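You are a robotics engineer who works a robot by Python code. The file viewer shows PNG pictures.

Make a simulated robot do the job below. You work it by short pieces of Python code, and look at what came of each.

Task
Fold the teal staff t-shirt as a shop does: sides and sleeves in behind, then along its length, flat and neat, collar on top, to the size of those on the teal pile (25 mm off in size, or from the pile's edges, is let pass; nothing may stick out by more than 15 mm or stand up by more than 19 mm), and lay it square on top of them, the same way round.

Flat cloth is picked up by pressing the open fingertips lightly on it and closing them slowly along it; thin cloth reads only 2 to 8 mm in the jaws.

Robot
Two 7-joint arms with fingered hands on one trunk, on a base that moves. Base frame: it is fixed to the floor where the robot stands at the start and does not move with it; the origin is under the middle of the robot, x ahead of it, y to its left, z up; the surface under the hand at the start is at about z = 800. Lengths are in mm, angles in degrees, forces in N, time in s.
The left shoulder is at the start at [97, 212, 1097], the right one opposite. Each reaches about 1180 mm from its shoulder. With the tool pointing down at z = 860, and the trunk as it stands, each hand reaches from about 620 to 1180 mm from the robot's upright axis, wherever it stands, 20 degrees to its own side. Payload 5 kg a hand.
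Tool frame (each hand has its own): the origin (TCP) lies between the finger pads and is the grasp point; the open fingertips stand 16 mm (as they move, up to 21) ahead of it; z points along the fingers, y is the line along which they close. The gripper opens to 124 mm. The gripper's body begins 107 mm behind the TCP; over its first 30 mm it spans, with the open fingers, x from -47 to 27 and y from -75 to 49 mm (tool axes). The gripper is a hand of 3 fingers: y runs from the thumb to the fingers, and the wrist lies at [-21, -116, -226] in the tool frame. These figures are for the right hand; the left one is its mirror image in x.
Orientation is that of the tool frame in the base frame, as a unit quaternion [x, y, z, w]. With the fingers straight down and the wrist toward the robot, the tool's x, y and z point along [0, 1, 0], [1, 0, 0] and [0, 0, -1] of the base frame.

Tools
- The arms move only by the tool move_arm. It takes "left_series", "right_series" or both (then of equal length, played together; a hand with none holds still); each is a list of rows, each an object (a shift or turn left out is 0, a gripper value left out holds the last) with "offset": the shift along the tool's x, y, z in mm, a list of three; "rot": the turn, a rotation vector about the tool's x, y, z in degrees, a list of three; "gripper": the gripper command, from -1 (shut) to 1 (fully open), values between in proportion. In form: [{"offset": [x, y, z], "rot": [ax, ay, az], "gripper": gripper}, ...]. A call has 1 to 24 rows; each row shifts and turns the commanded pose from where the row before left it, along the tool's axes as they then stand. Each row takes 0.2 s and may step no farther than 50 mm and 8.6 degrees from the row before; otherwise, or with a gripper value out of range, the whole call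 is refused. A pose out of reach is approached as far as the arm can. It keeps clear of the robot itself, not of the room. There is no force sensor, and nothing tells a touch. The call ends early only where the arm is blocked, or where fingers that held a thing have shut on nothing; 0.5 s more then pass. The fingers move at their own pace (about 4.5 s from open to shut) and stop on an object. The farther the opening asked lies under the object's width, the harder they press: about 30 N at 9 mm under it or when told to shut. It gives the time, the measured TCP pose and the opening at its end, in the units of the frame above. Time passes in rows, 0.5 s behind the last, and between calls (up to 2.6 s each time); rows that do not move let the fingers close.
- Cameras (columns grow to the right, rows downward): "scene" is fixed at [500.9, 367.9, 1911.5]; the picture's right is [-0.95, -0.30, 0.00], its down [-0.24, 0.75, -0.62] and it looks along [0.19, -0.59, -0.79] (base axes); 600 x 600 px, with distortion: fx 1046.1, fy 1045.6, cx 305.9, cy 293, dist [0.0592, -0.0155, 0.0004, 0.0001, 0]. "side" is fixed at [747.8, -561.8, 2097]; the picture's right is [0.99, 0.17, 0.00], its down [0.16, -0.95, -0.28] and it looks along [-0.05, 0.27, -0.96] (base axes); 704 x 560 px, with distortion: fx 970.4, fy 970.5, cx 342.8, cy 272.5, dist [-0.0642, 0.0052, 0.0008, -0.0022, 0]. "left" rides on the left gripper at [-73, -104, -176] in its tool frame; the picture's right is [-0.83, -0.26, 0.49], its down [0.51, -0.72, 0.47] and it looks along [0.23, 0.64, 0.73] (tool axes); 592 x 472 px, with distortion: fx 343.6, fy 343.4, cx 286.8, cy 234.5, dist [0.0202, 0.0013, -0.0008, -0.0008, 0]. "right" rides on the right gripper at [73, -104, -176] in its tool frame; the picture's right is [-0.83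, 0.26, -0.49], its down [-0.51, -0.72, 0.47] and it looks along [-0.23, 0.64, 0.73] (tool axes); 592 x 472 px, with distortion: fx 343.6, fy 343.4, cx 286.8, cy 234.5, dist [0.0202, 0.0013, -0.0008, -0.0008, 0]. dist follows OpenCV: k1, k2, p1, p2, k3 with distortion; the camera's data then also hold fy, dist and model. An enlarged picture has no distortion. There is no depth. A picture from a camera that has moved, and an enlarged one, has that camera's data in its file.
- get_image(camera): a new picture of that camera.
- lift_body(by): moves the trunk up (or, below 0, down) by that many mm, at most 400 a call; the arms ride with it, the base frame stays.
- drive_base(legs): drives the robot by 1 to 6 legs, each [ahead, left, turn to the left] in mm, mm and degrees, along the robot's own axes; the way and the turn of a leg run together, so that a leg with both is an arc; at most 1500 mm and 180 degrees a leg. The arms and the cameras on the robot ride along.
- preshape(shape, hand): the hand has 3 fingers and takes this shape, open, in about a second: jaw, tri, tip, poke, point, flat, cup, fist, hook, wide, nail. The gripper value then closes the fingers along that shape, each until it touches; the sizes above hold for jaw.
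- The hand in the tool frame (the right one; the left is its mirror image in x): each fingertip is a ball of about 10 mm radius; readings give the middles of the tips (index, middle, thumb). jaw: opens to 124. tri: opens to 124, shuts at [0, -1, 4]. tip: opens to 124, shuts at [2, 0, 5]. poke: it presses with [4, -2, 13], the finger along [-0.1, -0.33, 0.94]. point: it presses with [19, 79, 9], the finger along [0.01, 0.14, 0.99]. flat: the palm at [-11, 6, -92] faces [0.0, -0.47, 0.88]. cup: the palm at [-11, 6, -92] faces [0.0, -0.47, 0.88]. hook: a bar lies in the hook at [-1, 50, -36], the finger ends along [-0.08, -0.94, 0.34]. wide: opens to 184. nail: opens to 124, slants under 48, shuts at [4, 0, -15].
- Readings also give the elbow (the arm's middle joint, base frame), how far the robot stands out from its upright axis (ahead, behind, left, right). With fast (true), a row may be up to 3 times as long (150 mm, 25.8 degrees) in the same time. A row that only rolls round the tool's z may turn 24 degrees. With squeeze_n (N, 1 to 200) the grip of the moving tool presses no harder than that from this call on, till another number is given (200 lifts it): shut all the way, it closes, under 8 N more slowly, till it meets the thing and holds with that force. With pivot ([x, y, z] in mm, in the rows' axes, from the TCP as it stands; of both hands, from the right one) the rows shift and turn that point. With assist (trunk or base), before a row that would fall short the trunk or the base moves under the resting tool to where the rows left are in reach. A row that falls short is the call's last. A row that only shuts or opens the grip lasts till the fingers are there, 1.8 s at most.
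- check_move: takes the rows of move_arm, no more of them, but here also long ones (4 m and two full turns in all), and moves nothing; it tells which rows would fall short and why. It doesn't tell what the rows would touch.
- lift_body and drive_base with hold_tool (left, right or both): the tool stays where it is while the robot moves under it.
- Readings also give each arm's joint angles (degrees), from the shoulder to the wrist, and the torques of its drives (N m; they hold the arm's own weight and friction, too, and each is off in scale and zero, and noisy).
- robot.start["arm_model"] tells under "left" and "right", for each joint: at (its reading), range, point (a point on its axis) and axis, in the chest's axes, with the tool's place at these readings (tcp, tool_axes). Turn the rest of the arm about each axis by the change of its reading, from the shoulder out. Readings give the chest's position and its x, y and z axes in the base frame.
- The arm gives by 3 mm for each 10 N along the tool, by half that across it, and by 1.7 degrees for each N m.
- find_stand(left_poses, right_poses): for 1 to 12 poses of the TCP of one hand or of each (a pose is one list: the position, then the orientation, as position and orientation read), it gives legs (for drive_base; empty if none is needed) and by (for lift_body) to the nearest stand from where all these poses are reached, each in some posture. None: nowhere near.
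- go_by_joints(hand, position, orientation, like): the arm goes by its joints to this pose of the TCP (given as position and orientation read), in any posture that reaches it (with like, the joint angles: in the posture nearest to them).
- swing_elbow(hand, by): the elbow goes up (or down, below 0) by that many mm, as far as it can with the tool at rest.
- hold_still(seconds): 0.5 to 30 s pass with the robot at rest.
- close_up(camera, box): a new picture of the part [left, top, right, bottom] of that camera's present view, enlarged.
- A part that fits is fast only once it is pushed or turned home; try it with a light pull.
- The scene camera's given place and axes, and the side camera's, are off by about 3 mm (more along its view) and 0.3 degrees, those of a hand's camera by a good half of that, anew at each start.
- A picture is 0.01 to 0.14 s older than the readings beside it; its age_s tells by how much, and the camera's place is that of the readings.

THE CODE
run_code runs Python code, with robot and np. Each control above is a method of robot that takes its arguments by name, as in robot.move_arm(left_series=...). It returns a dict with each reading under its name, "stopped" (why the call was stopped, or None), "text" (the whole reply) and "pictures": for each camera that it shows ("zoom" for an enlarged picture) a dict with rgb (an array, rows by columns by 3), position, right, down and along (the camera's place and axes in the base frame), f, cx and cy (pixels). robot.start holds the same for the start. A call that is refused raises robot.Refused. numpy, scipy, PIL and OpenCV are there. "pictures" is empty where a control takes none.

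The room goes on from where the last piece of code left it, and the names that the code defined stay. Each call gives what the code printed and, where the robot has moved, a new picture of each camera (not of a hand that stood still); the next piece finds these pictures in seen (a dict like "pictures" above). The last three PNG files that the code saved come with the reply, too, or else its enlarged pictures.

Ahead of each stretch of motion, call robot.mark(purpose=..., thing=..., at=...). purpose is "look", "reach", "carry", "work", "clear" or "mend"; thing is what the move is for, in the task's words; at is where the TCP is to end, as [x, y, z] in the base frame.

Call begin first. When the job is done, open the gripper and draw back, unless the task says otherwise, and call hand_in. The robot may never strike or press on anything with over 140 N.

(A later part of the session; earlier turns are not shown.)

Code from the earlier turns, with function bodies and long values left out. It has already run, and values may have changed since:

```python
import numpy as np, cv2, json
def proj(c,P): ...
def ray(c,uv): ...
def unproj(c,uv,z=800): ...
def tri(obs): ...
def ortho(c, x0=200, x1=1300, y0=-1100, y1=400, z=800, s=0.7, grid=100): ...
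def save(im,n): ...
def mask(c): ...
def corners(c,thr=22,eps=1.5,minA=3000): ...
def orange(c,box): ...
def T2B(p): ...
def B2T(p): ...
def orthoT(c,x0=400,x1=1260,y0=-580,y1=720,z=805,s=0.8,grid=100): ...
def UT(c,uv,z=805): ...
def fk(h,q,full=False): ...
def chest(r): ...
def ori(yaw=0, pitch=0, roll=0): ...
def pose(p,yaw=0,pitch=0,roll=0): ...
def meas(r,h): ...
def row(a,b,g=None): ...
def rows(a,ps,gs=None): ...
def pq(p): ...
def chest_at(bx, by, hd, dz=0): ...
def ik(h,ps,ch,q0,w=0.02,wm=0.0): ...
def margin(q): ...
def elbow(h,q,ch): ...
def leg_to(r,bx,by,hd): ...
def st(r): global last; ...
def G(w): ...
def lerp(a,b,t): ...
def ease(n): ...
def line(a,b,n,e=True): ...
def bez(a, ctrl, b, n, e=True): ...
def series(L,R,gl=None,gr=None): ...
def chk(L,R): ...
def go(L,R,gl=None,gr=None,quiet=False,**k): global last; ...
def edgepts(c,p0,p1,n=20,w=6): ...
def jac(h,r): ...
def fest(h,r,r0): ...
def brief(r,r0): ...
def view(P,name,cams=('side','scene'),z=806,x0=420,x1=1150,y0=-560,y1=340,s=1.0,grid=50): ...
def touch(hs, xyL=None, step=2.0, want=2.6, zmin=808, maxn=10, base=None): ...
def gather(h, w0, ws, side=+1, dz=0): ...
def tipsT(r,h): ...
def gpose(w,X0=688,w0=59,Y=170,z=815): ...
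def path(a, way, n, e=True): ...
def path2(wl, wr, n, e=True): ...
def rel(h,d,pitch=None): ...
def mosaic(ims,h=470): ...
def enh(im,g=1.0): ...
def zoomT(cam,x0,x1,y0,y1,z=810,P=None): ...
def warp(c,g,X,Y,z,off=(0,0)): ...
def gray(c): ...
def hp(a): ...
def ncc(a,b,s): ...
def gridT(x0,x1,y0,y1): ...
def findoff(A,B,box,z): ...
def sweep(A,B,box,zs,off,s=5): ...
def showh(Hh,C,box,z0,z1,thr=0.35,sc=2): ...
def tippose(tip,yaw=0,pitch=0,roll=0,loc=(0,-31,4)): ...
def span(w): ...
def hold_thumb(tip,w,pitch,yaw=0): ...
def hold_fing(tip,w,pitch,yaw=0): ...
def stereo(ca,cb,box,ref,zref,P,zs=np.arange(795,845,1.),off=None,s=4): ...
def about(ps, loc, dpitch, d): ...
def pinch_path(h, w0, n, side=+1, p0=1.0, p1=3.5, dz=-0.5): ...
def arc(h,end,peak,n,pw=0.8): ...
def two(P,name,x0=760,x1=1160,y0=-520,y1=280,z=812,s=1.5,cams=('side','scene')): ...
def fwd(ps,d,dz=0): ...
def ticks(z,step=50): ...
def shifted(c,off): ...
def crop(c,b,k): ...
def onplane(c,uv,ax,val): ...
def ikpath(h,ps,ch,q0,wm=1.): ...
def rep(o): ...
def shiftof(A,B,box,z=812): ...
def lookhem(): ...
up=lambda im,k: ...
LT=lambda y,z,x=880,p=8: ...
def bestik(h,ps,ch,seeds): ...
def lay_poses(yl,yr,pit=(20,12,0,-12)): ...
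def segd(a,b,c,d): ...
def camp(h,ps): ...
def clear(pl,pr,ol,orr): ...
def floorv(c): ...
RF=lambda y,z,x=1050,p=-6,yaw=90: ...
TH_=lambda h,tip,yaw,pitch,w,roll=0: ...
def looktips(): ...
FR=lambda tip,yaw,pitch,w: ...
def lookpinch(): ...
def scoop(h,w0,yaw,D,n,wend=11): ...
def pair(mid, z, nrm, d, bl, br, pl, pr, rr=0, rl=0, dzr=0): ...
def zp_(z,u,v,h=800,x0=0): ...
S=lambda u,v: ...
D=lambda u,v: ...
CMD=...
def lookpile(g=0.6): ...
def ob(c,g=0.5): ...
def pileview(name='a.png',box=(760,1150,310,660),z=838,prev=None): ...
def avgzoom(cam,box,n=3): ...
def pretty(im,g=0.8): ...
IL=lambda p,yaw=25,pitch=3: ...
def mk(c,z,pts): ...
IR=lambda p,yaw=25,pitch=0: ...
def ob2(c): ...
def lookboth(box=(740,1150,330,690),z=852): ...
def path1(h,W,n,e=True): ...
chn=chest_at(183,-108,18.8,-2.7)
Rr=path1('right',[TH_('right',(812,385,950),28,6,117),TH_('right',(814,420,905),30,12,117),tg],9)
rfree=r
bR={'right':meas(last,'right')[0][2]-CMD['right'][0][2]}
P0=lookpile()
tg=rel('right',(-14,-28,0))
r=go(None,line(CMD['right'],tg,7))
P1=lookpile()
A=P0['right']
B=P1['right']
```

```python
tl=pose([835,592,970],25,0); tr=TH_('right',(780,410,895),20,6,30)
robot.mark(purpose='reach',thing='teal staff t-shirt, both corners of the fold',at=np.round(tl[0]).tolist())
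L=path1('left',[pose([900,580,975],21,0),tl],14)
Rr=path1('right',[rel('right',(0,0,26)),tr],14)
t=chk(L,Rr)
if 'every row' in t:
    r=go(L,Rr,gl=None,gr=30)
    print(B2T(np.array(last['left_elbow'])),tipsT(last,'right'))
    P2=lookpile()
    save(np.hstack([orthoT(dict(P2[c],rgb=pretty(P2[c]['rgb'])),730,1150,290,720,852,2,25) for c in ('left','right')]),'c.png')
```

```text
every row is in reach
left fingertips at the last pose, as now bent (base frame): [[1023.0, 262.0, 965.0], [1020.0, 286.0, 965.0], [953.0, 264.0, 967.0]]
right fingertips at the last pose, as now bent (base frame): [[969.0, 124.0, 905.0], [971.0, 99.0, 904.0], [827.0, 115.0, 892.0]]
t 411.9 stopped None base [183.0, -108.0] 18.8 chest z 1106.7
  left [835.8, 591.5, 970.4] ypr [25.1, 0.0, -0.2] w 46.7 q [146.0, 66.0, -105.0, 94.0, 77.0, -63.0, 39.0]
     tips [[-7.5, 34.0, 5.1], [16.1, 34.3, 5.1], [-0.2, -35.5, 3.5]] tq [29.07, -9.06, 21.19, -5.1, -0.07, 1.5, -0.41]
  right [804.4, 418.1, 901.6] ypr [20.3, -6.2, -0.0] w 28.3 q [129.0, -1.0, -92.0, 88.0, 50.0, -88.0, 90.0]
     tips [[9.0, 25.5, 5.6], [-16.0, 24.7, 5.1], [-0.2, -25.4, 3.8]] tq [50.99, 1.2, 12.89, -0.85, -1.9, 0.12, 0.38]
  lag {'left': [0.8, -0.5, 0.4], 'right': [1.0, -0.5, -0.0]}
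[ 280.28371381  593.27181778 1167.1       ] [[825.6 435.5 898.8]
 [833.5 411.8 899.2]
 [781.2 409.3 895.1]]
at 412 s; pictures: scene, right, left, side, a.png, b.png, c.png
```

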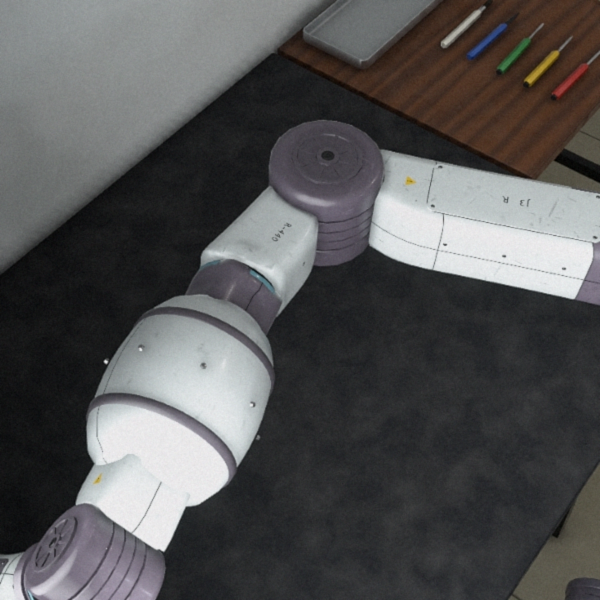

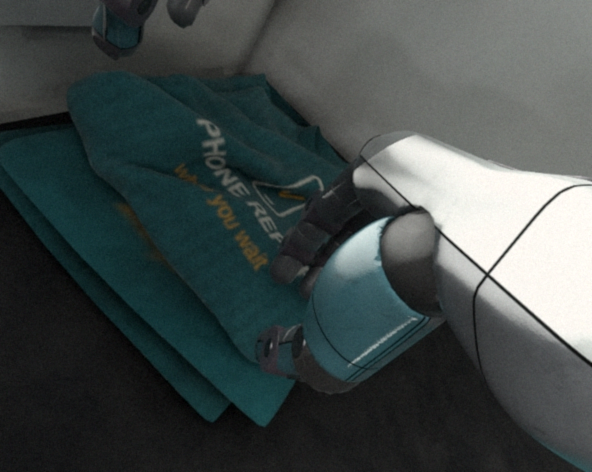

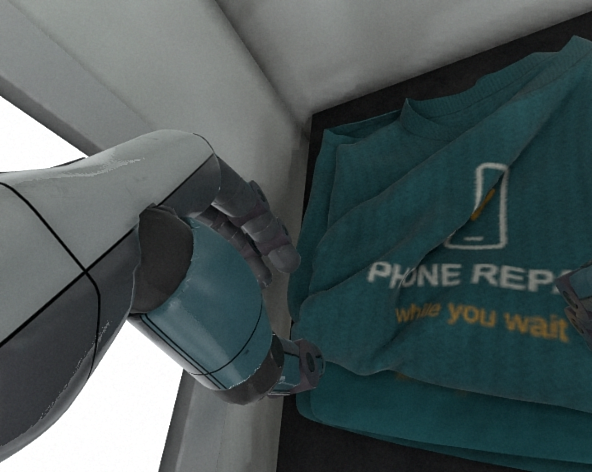

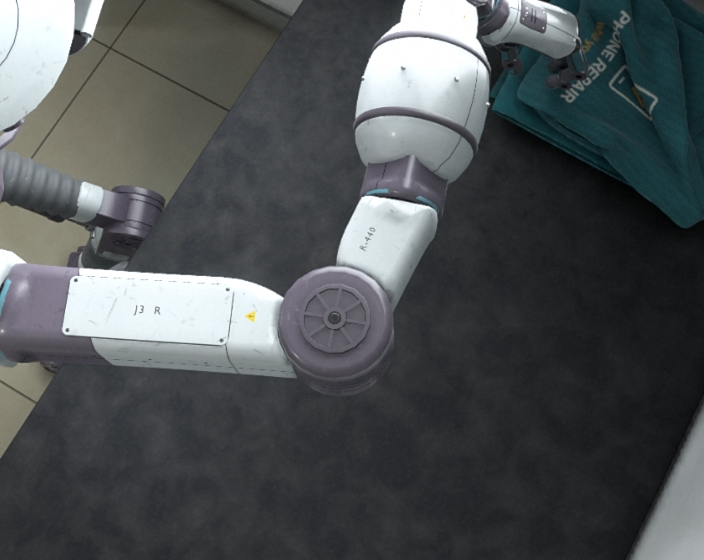

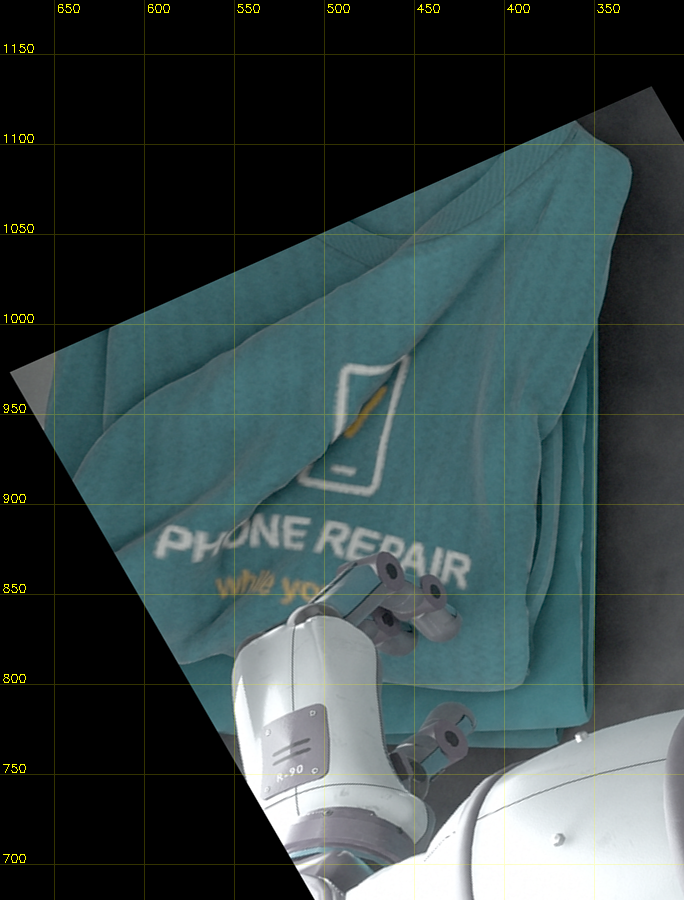

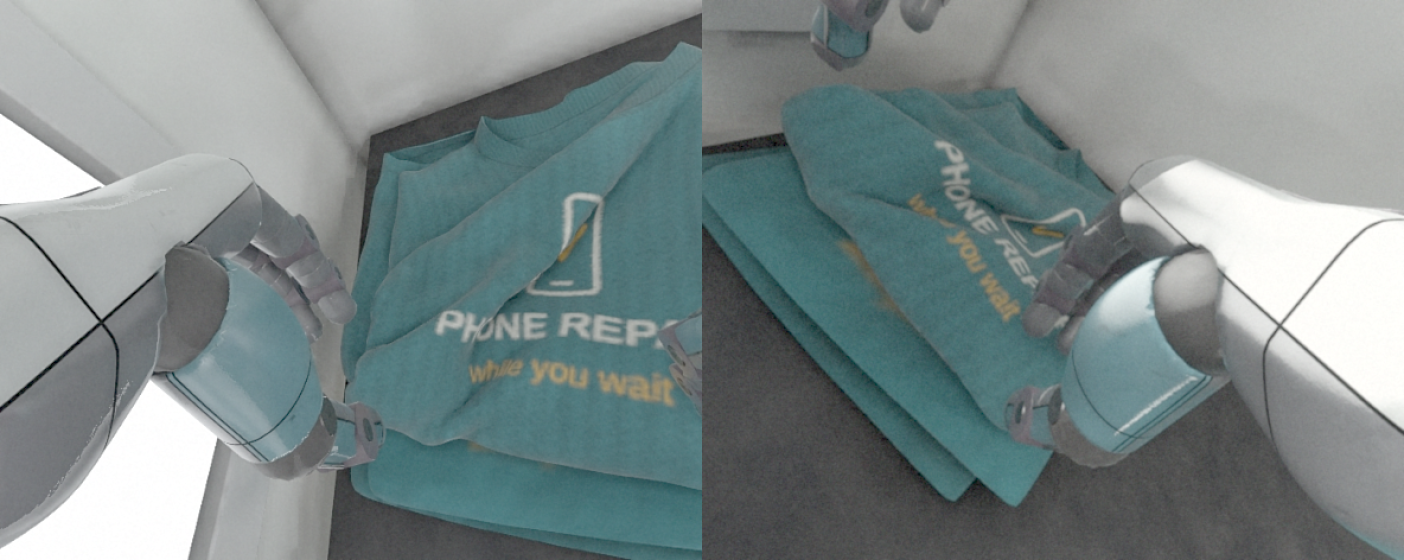

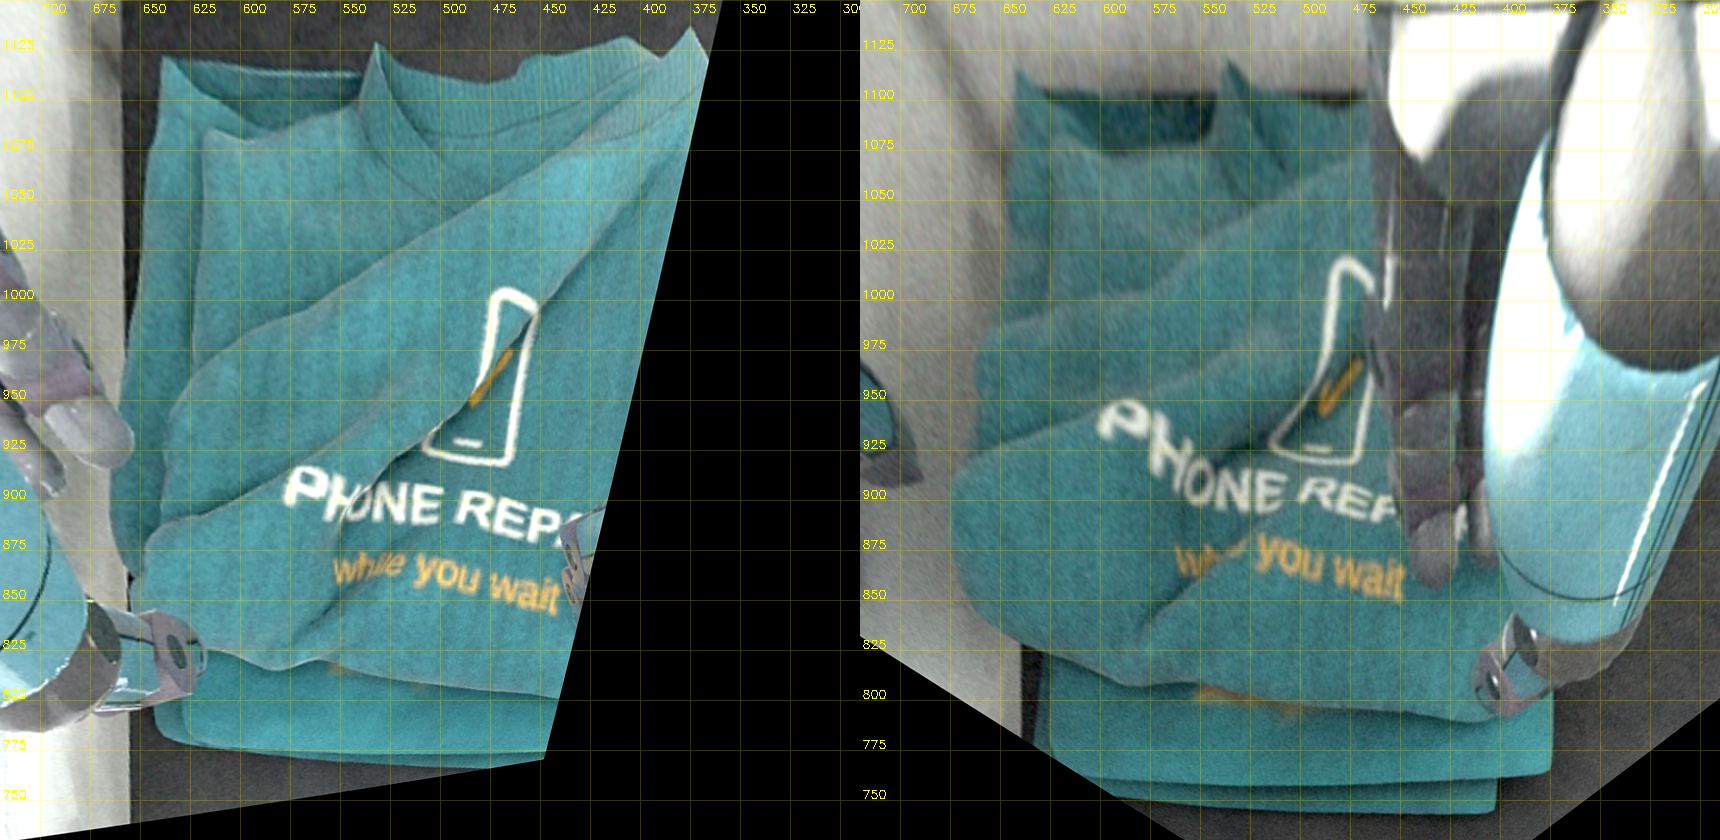

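```python
tl=TH_('left',(805,598,866),20,12,47); tr=TH_('right',(779,411,859),24,8,46)
robot.mark(purpose='reach',thing='teal staff t-shirt, both corners of the fold',at=np.round(tl[0]).tolist())
L=path1('left',[TH_('left',(805,598,905),20,10,47),tl],9)
Rr=path1('right',[TH_('right',(779,411,882),24,8,46),tr],9)
t=chk(L,Rr)
rfree=last
bb={h:meas(last,h)[0][2]-CMD[h][0][2] for h in CMD}; print(bb)
if 'every row' in t:
    r=go(L,Rr,gl=None,gr=46)
    print(B2T(np.array(last['left_elbow'])));print(tipsT(last,'left'));print(tipsT(last,'right'))
    print([np.round(fest(h,last,rfree),1) for h in ('left','right')])
    ZL=avgzoom('left',[200,200,440,440]); ZR=avgzoom('right',[150,200,390,440])
    save(mosaic([pretty(ZL['rgb']),pretty(ZR['rgb'])],700),'a.png')
```

```text
every row is in reach
left fingertips at the last pose, as now bent (base frame): [[1029.0, 275.0, 880.0], [1029.0, 299.0, 880.0], [961.0, 283.0, 866.0]]
right fingertips at the last pose, as now bent (base frame): [[930.0, 129.0, 866.0], [932.0, 104.0, 866.0], [880.0, 117.0, 860.0]]
{'left': np.float64(0.39999999999997726), 'right': np.float64(-0.043563394798070476)}
t 414.2 stopped None base [183.0, -108.0] 18.8 chest z 1106.8
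  left [835.2, 608.3, 876.9] ypr [20.1, -11.8, 0.1] w 46.7 q [138.0, 72.0, -108.0, 100.0, 61.0, -43.0, 44.0]
     tips [[-7.5, 34.0, 5.1], [16.1, 34.3, 5.1], [-0.2, -35.5, 3.5]] tq [29.15, -6.24, 22.69, -4.2, 0.16, 1.75, -0.67]
  right [809.6, 423.7, 868.3] ypr [23.9, -7.8, -0.1] w 43.9 q [127.0, -0.0, -94.0, 89.0, 46.0, -83.0, 88.0]
     tips [[8.4, 32.0, 5.4], [-16.3, 33.1, 4.9], [0.4, -34.2, 3.7]] tq [49.05, -0.77, 11.71, 0.31, -1.82, 0.04, 0.29]
  lag {'left': [-0.2, -0.8, -0.1], 'right': [0.8, -0.6, 0.7]}
[ 239.18295252  601.59151858 1123.        ]
[[870.  613.1 878.8]
 [862.2 635.3 878.9]
 [803.3 596.4 866.2]]
[[835.8 444.5 867.3]
 [846.8 422.4 868. ]
 [778.9 410.5 860. ]]
[array([ 3.6,  1.3, -2.9]), array([ 1.2, -0.1,  1.5])]
at 414 s; pictures: scene, right, left, side, a.png
```

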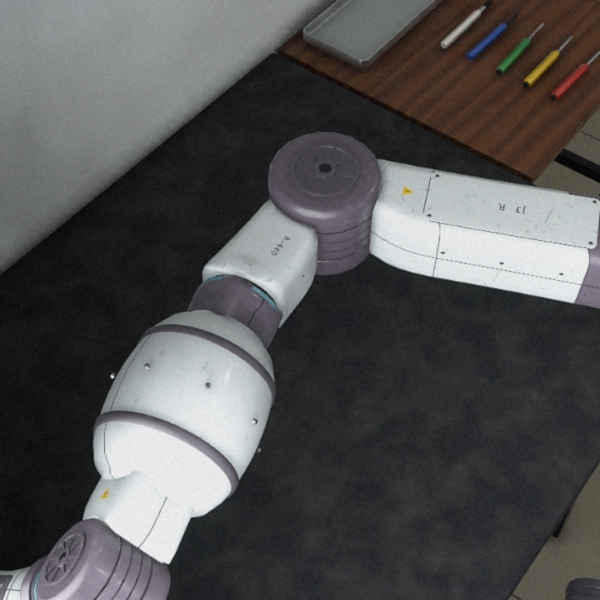

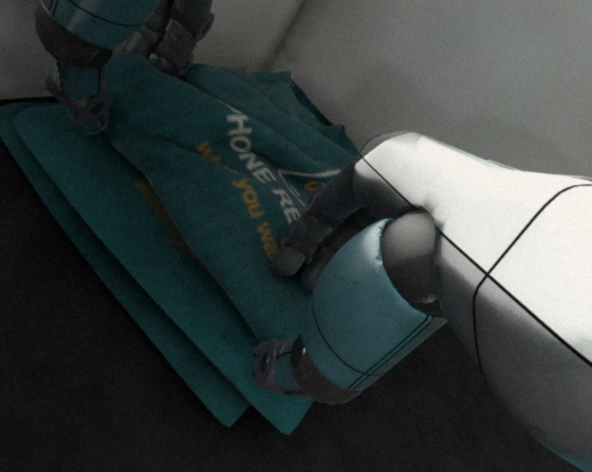

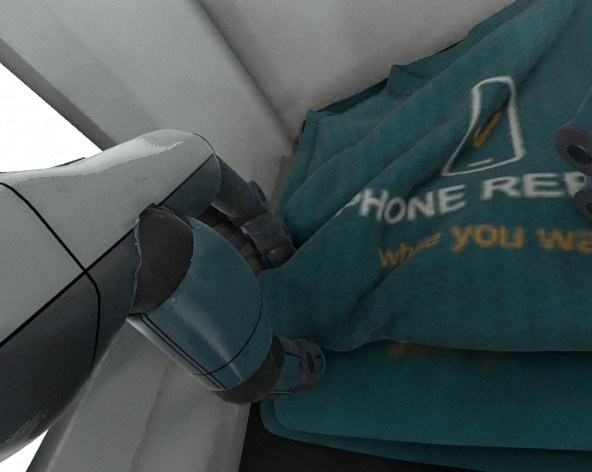

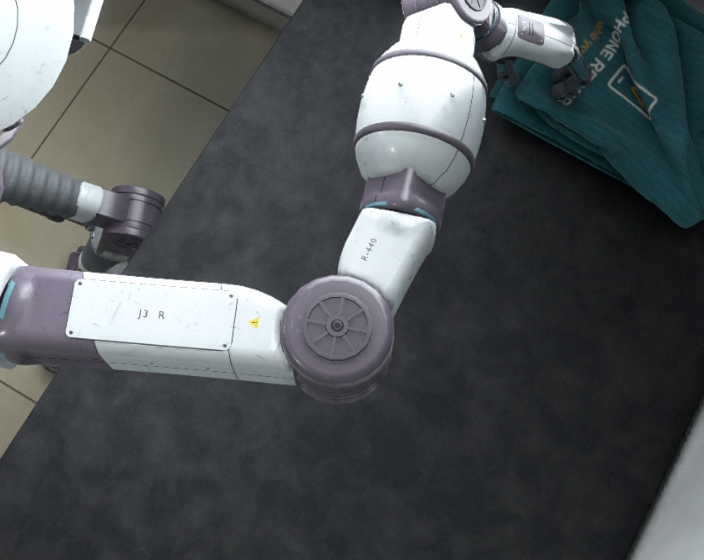

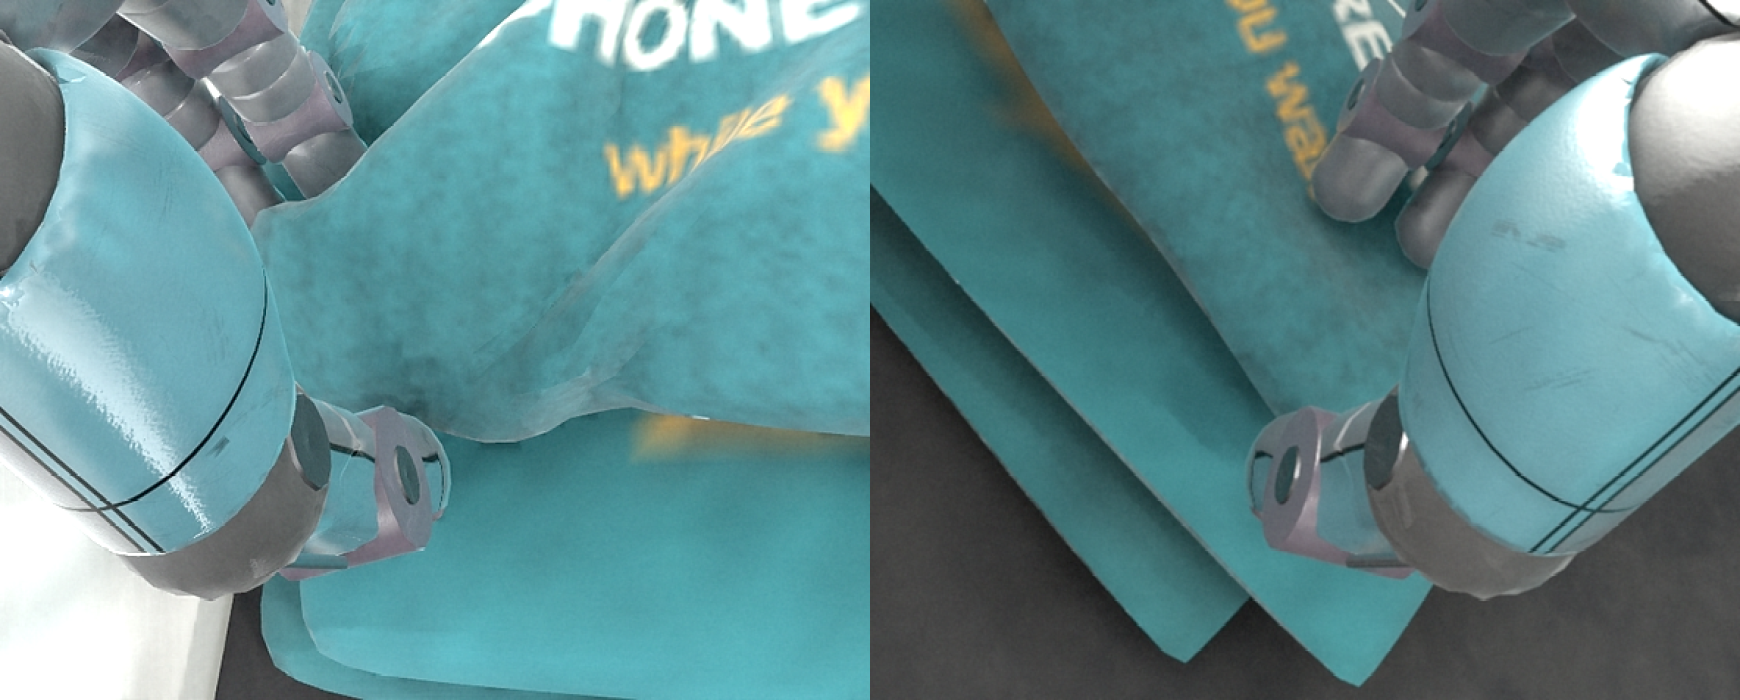

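```python
r=go([TH_('left',(805,598,860),20,10,47)],[TH_('right',(779,411,854),24,7.5,44)],quiet=True)
print({h:round(meas(r,h)[0][2]-CMD[h][0][2],1) for h in CMD})
touch(['left','right'],step=2.0,want=1.8,zmin=853,base={'left':0.1,'right':0.3},maxn=6)
print(tipsT(last,'left'));print(tipsT(last,'right'))
print([np.round(fest(h,last,rfree),1) for h in ('left','right')])
ZL=avgzoom('left',[200,200,440,440]); ZR=avgzoom('right',[150,200,390,440])
save(mosaic([pretty(ZL['rgb']),pretty(ZR['rgb'])],700),'a.png')
```

```text
{'left': np.float64(1.2), 'right': np.float64(0.9)}
{'left': (np.float64(868.8), np.float64(869.6), np.float64(-1.1)), 'right': (np.float64(860.2), np.float64(862.1), np.float64(0.6))}
{'left': (np.float64(866.8), np.float64(867.6), np.float64(0.2)), 'right': (np.float64(860.2), np.float64(862.4), np.float64(0.4))}
{'left': (np.float64(864.8), np.float64(865.6), np.float64(1.8)), 'right': (np.float64(860.2), np.float64(861.8), np.float64(0.3))}
{'left': (np.float64(862.8), np.float64(864.3), np.float64(-0.1)), 'right': (np.float64(860.2), np.float64(861.7), np.float64(-0.1))}
{'left': (np.float64(862.8), np.float64(864.0), np.float64(1.7)), 'right': (np.float64(859.3), np.float64(861.0), np.float64(0.3))}
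{'left': (np.float64(861.8), np.float64(863.9), np.float64(3.5)), 'right': (np.float64(859.3), np.float64(860.7), np.float64(0.2))}
[[869.6 612.  865.2]
 [862.6 635.5 865. ]
 [804.3 596.7 854.7]]
[[834.9 444.3 860.2]
 [844.6 421.7 860.1]
 [777.4 410.  852.5]]
[array([1.8, 0.8, 2.8]), array([1.4, 0.2, 3.4])]
at 420 s; pictures: scene, right, left, side, a.png
```

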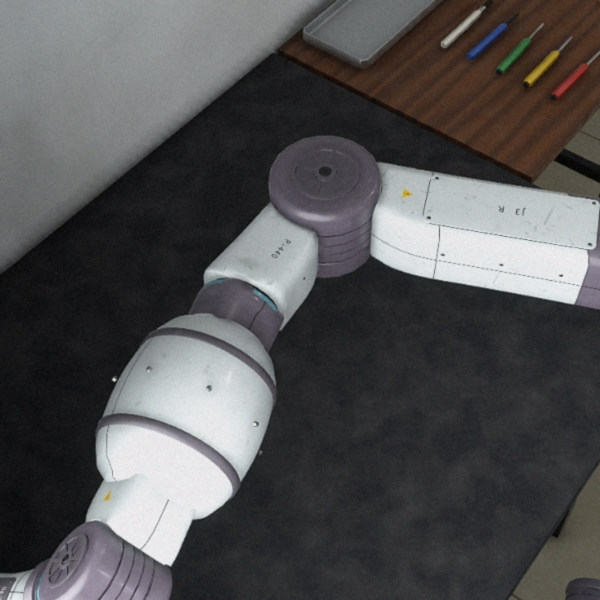

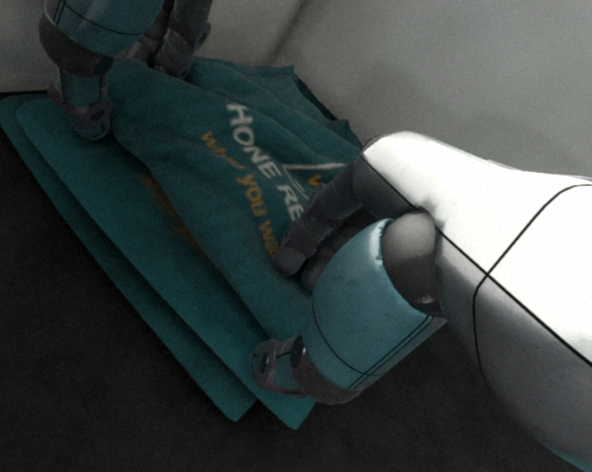

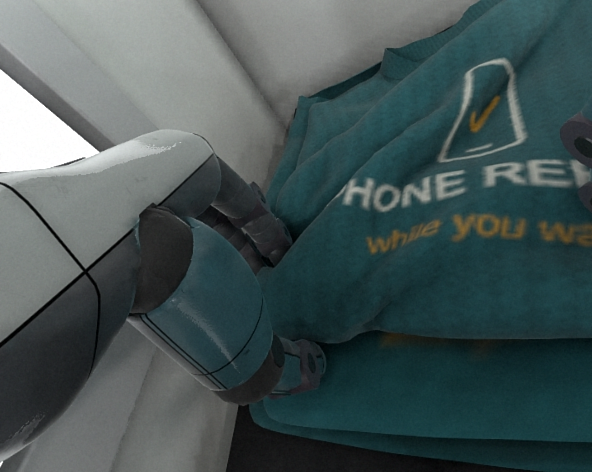

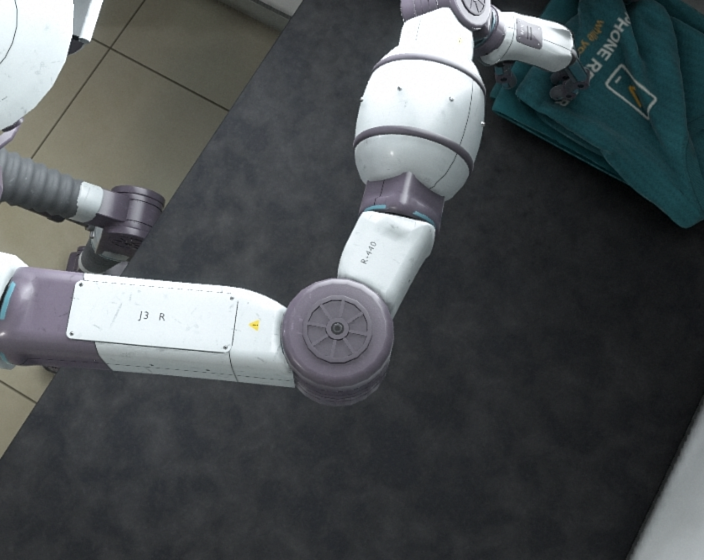

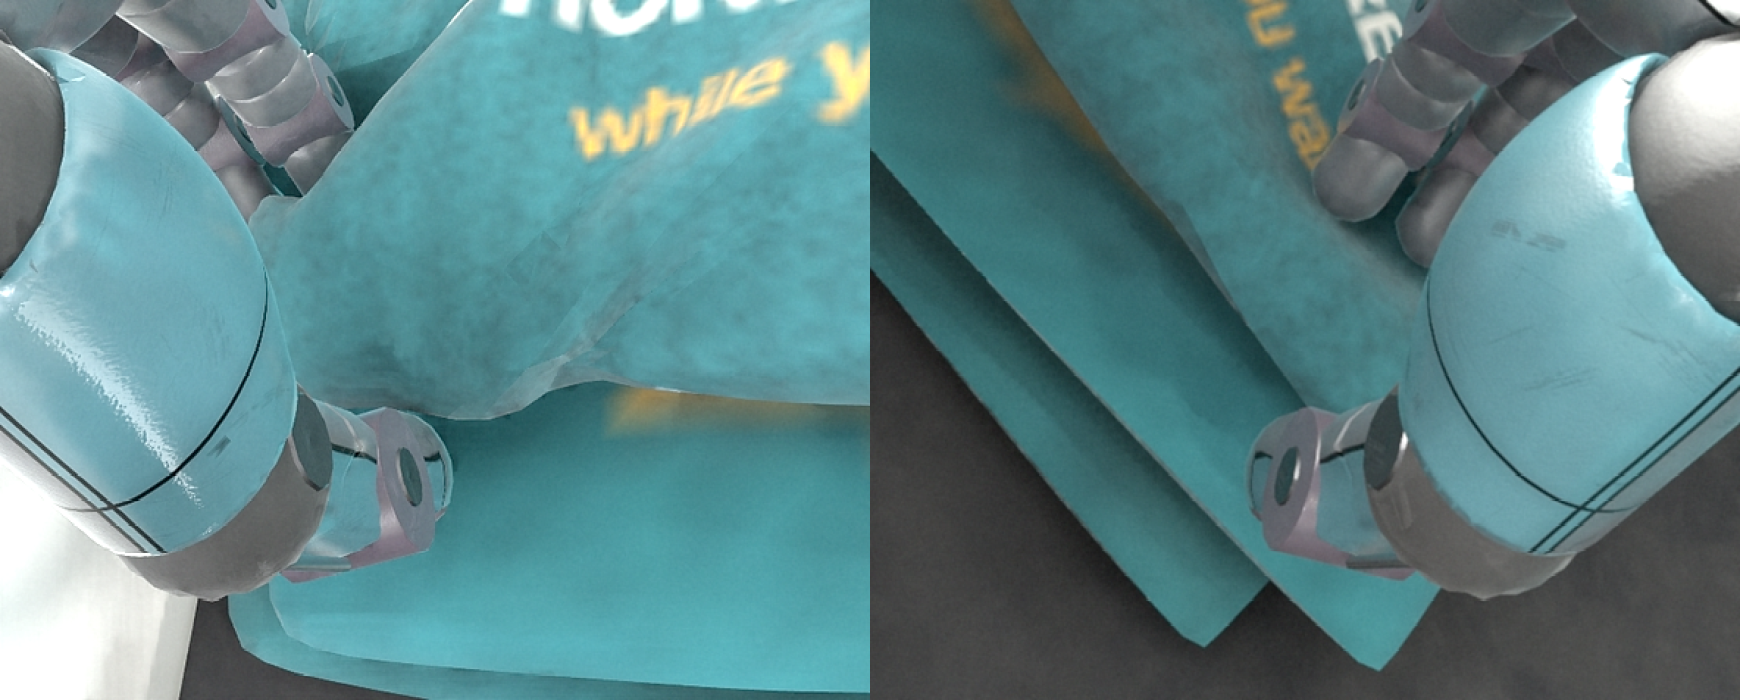

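```python
robot.mark(purpose='reach',thing='teal staff t-shirt, pinch the fold',at=np.round(fwd(CMD['left'],4,2)[0]).tolist())
L=line(CMD['left'],fwd(CMD['left'],4,2.5),10,False); Rr=line(CMD['right'],fwd(CMD['right'],5,1.0),10,False)
r=go(L+[L[-1]]*3,Rr+[Rr[-1]]*3,gl=0,gr=0)
print(tipsT(last,'left'));print(tipsT(last,'right'))
ZL=avgzoom('left',[200,200,440,440]); ZR=avgzoom('right',[150,200,390,440])
save(mosaic([pretty(ZL['rgb']),pretty(ZR['rgb'])],700),'a.png')
```

```text
t 425.4 stopped None base [183.0, -108.0] 18.8 chest z 1106.1
  left [838.3, 609.8, 865.5] ypr [20.1, -10.2, 0.2] w 0.0 q [137.0, 70.0, -108.0, 98.0, 62.0, -43.0, 43.0]
     tips [[-9.3, 7.9, 5.5], [14.1, 6.7, 5.0], [-1.2, -14.4, 4.1]] tq [28.16, -4.61, 20.77, -4.75, 0.1, 1.77, -0.47]
  right [811.7, 425.5, 862.1] ypr [24.1, -7.4, 0.3] w 0.0 q [127.0, -0.0, -94.0, 88.0, 47.0, -82.0, 88.0]
     tips [[9.2, 3.9, 5.2], [-15.1, 5.3, 4.6], [1.4, -16.1, 3.8]] tq [46.6, 1.85, 9.94, -0.75, -1.56, -0.29, 0.26]
  lag {'left': [-1.3, -0.8, 1.2], 'right': [-0.8, -0.5, 1.8]}
[[849.7 604.1 861.5]
 [840.5 625.6 861.8]
 [826.1 604.  858.9]]
[[812.1 435.7 857.5]
 [823.2 414.1 858.1]
 [797.  420.4 856.3]]
at 429 s; pictures: scene, right, left, side, a.png
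```

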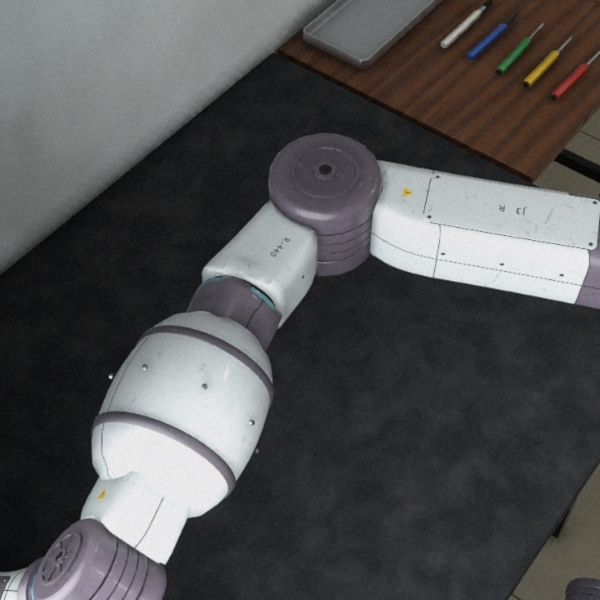

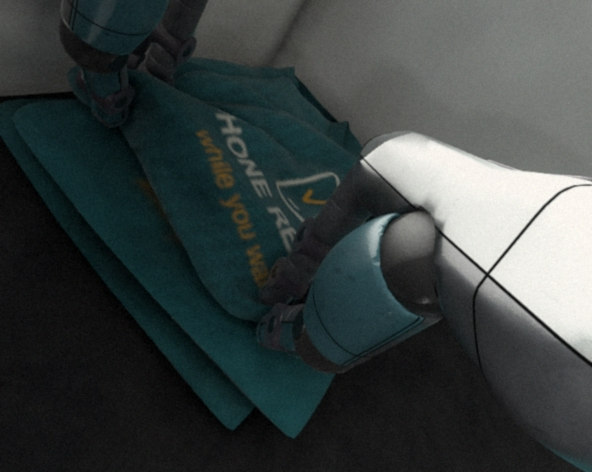

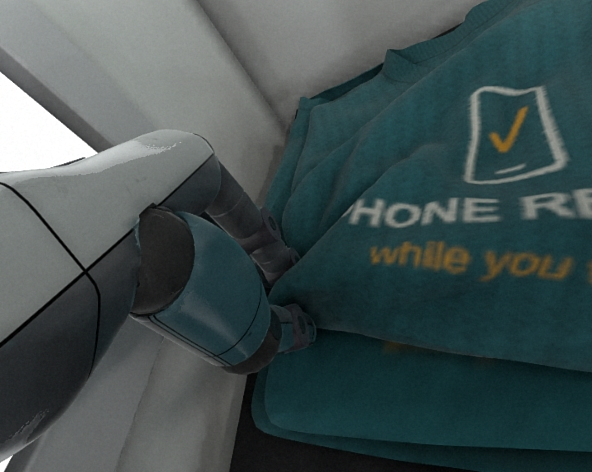

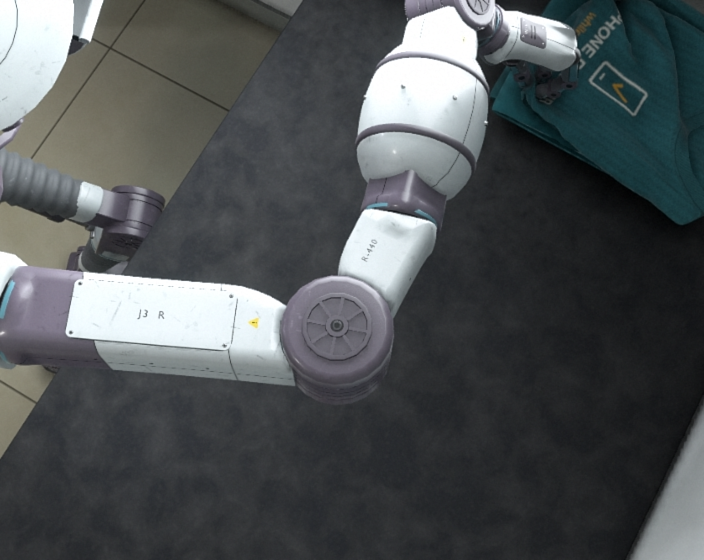

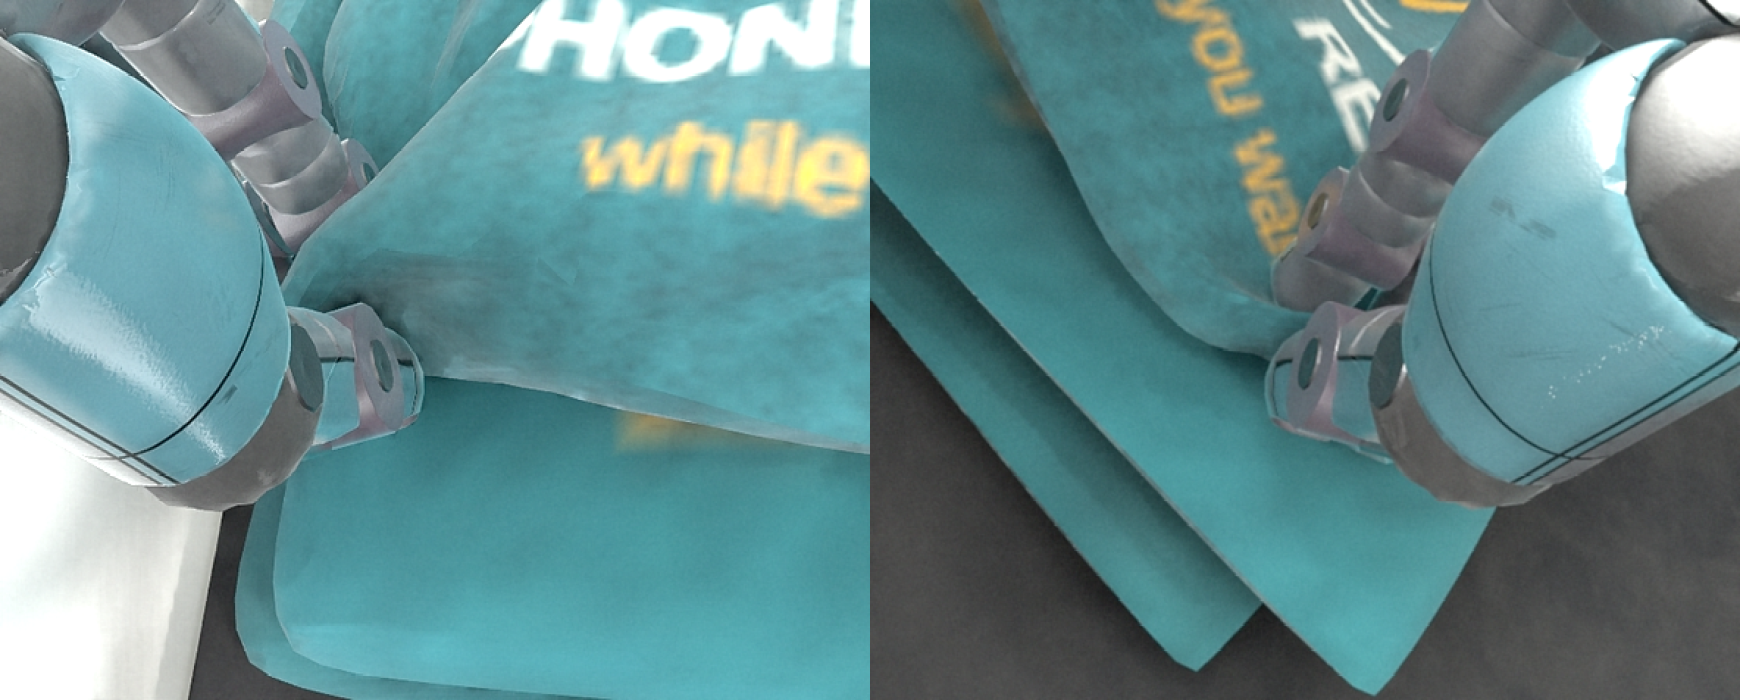

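```python
tl=pose([795,593,880],24,10); tr=pose([782,407,876],28,7.5)
robot.mark(purpose='work',thing='teal staff t-shirt, draw the fold square on the pile',at=np.round(tl[0]).tolist())
L,Rr=path2([pose([832,607,877],21,10),tl],[pose([808,422,873],25,7.5),tr],10)
t=chk(L,Rr)
if 'every row' in t:
    r=go(L,Rr)
    print(B2T(np.array(last['left_elbow'])))
    P3=lookpile()
    save(np.hstack([orthoT(dict(P3[c],rgb=pretty(P3[c]['rgb'])),730,1150,290,720,852,2,25) for c in ('left','right')]),'c.png')
```

```text
every row is in reach
left fingertips at the last pose, as now bent (base frame): [[960.0, 273.0, 876.0], [957.0, 297.0, 877.0], [937.0, 280.0, 874.0]]
right fingertips at the last pose, as now bent (base frame): [[878.0, 121.0, 871.0], [883.0, 97.0, 871.0], [859.0, 110.0, 870.0]]
t 432.1 stopped None base [183.0, -108.0] 18.8 chest z 1105.5
  left [795.0, 592.6, 880.8] ypr [24.3, -10.0, -0.1] w 0.0 q [140.0, 75.0, -108.0, 106.0, 58.0, -49.0, 50.0]
     tips [[-9.3, 7.9, 5.5], [14.1, 6.7, 5.0], [-0.1, -14.9, 4.3]] tq [25.92, -7.21, 20.96, -4.84, -0.27, 1.5, -0.45]
  right [782.7, 406.7, 875.5] ypr [28.1, -7.6, -0.1] w 0.0 q [128.0, 2.0, -93.0, 95.0, 47.0, -83.0, 88.0]
     tips [[9.2, 3.9, 5.2], [-15.1, 5.3, 4.6], [1.4, -16.1, 3.8]] tq [48.16, -1.18, 12.33, -0.06, -1.73, -0.09, 0.28]
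  lag {'left': [-0.0, -0.4, 0.8], 'right': [0.7, -0.3, -0.5]}
[ 208.57387089  603.11602564 1121.1       ]
at 433 s; pictures: scene, right, left, side, a.png, b.png, c.png
```

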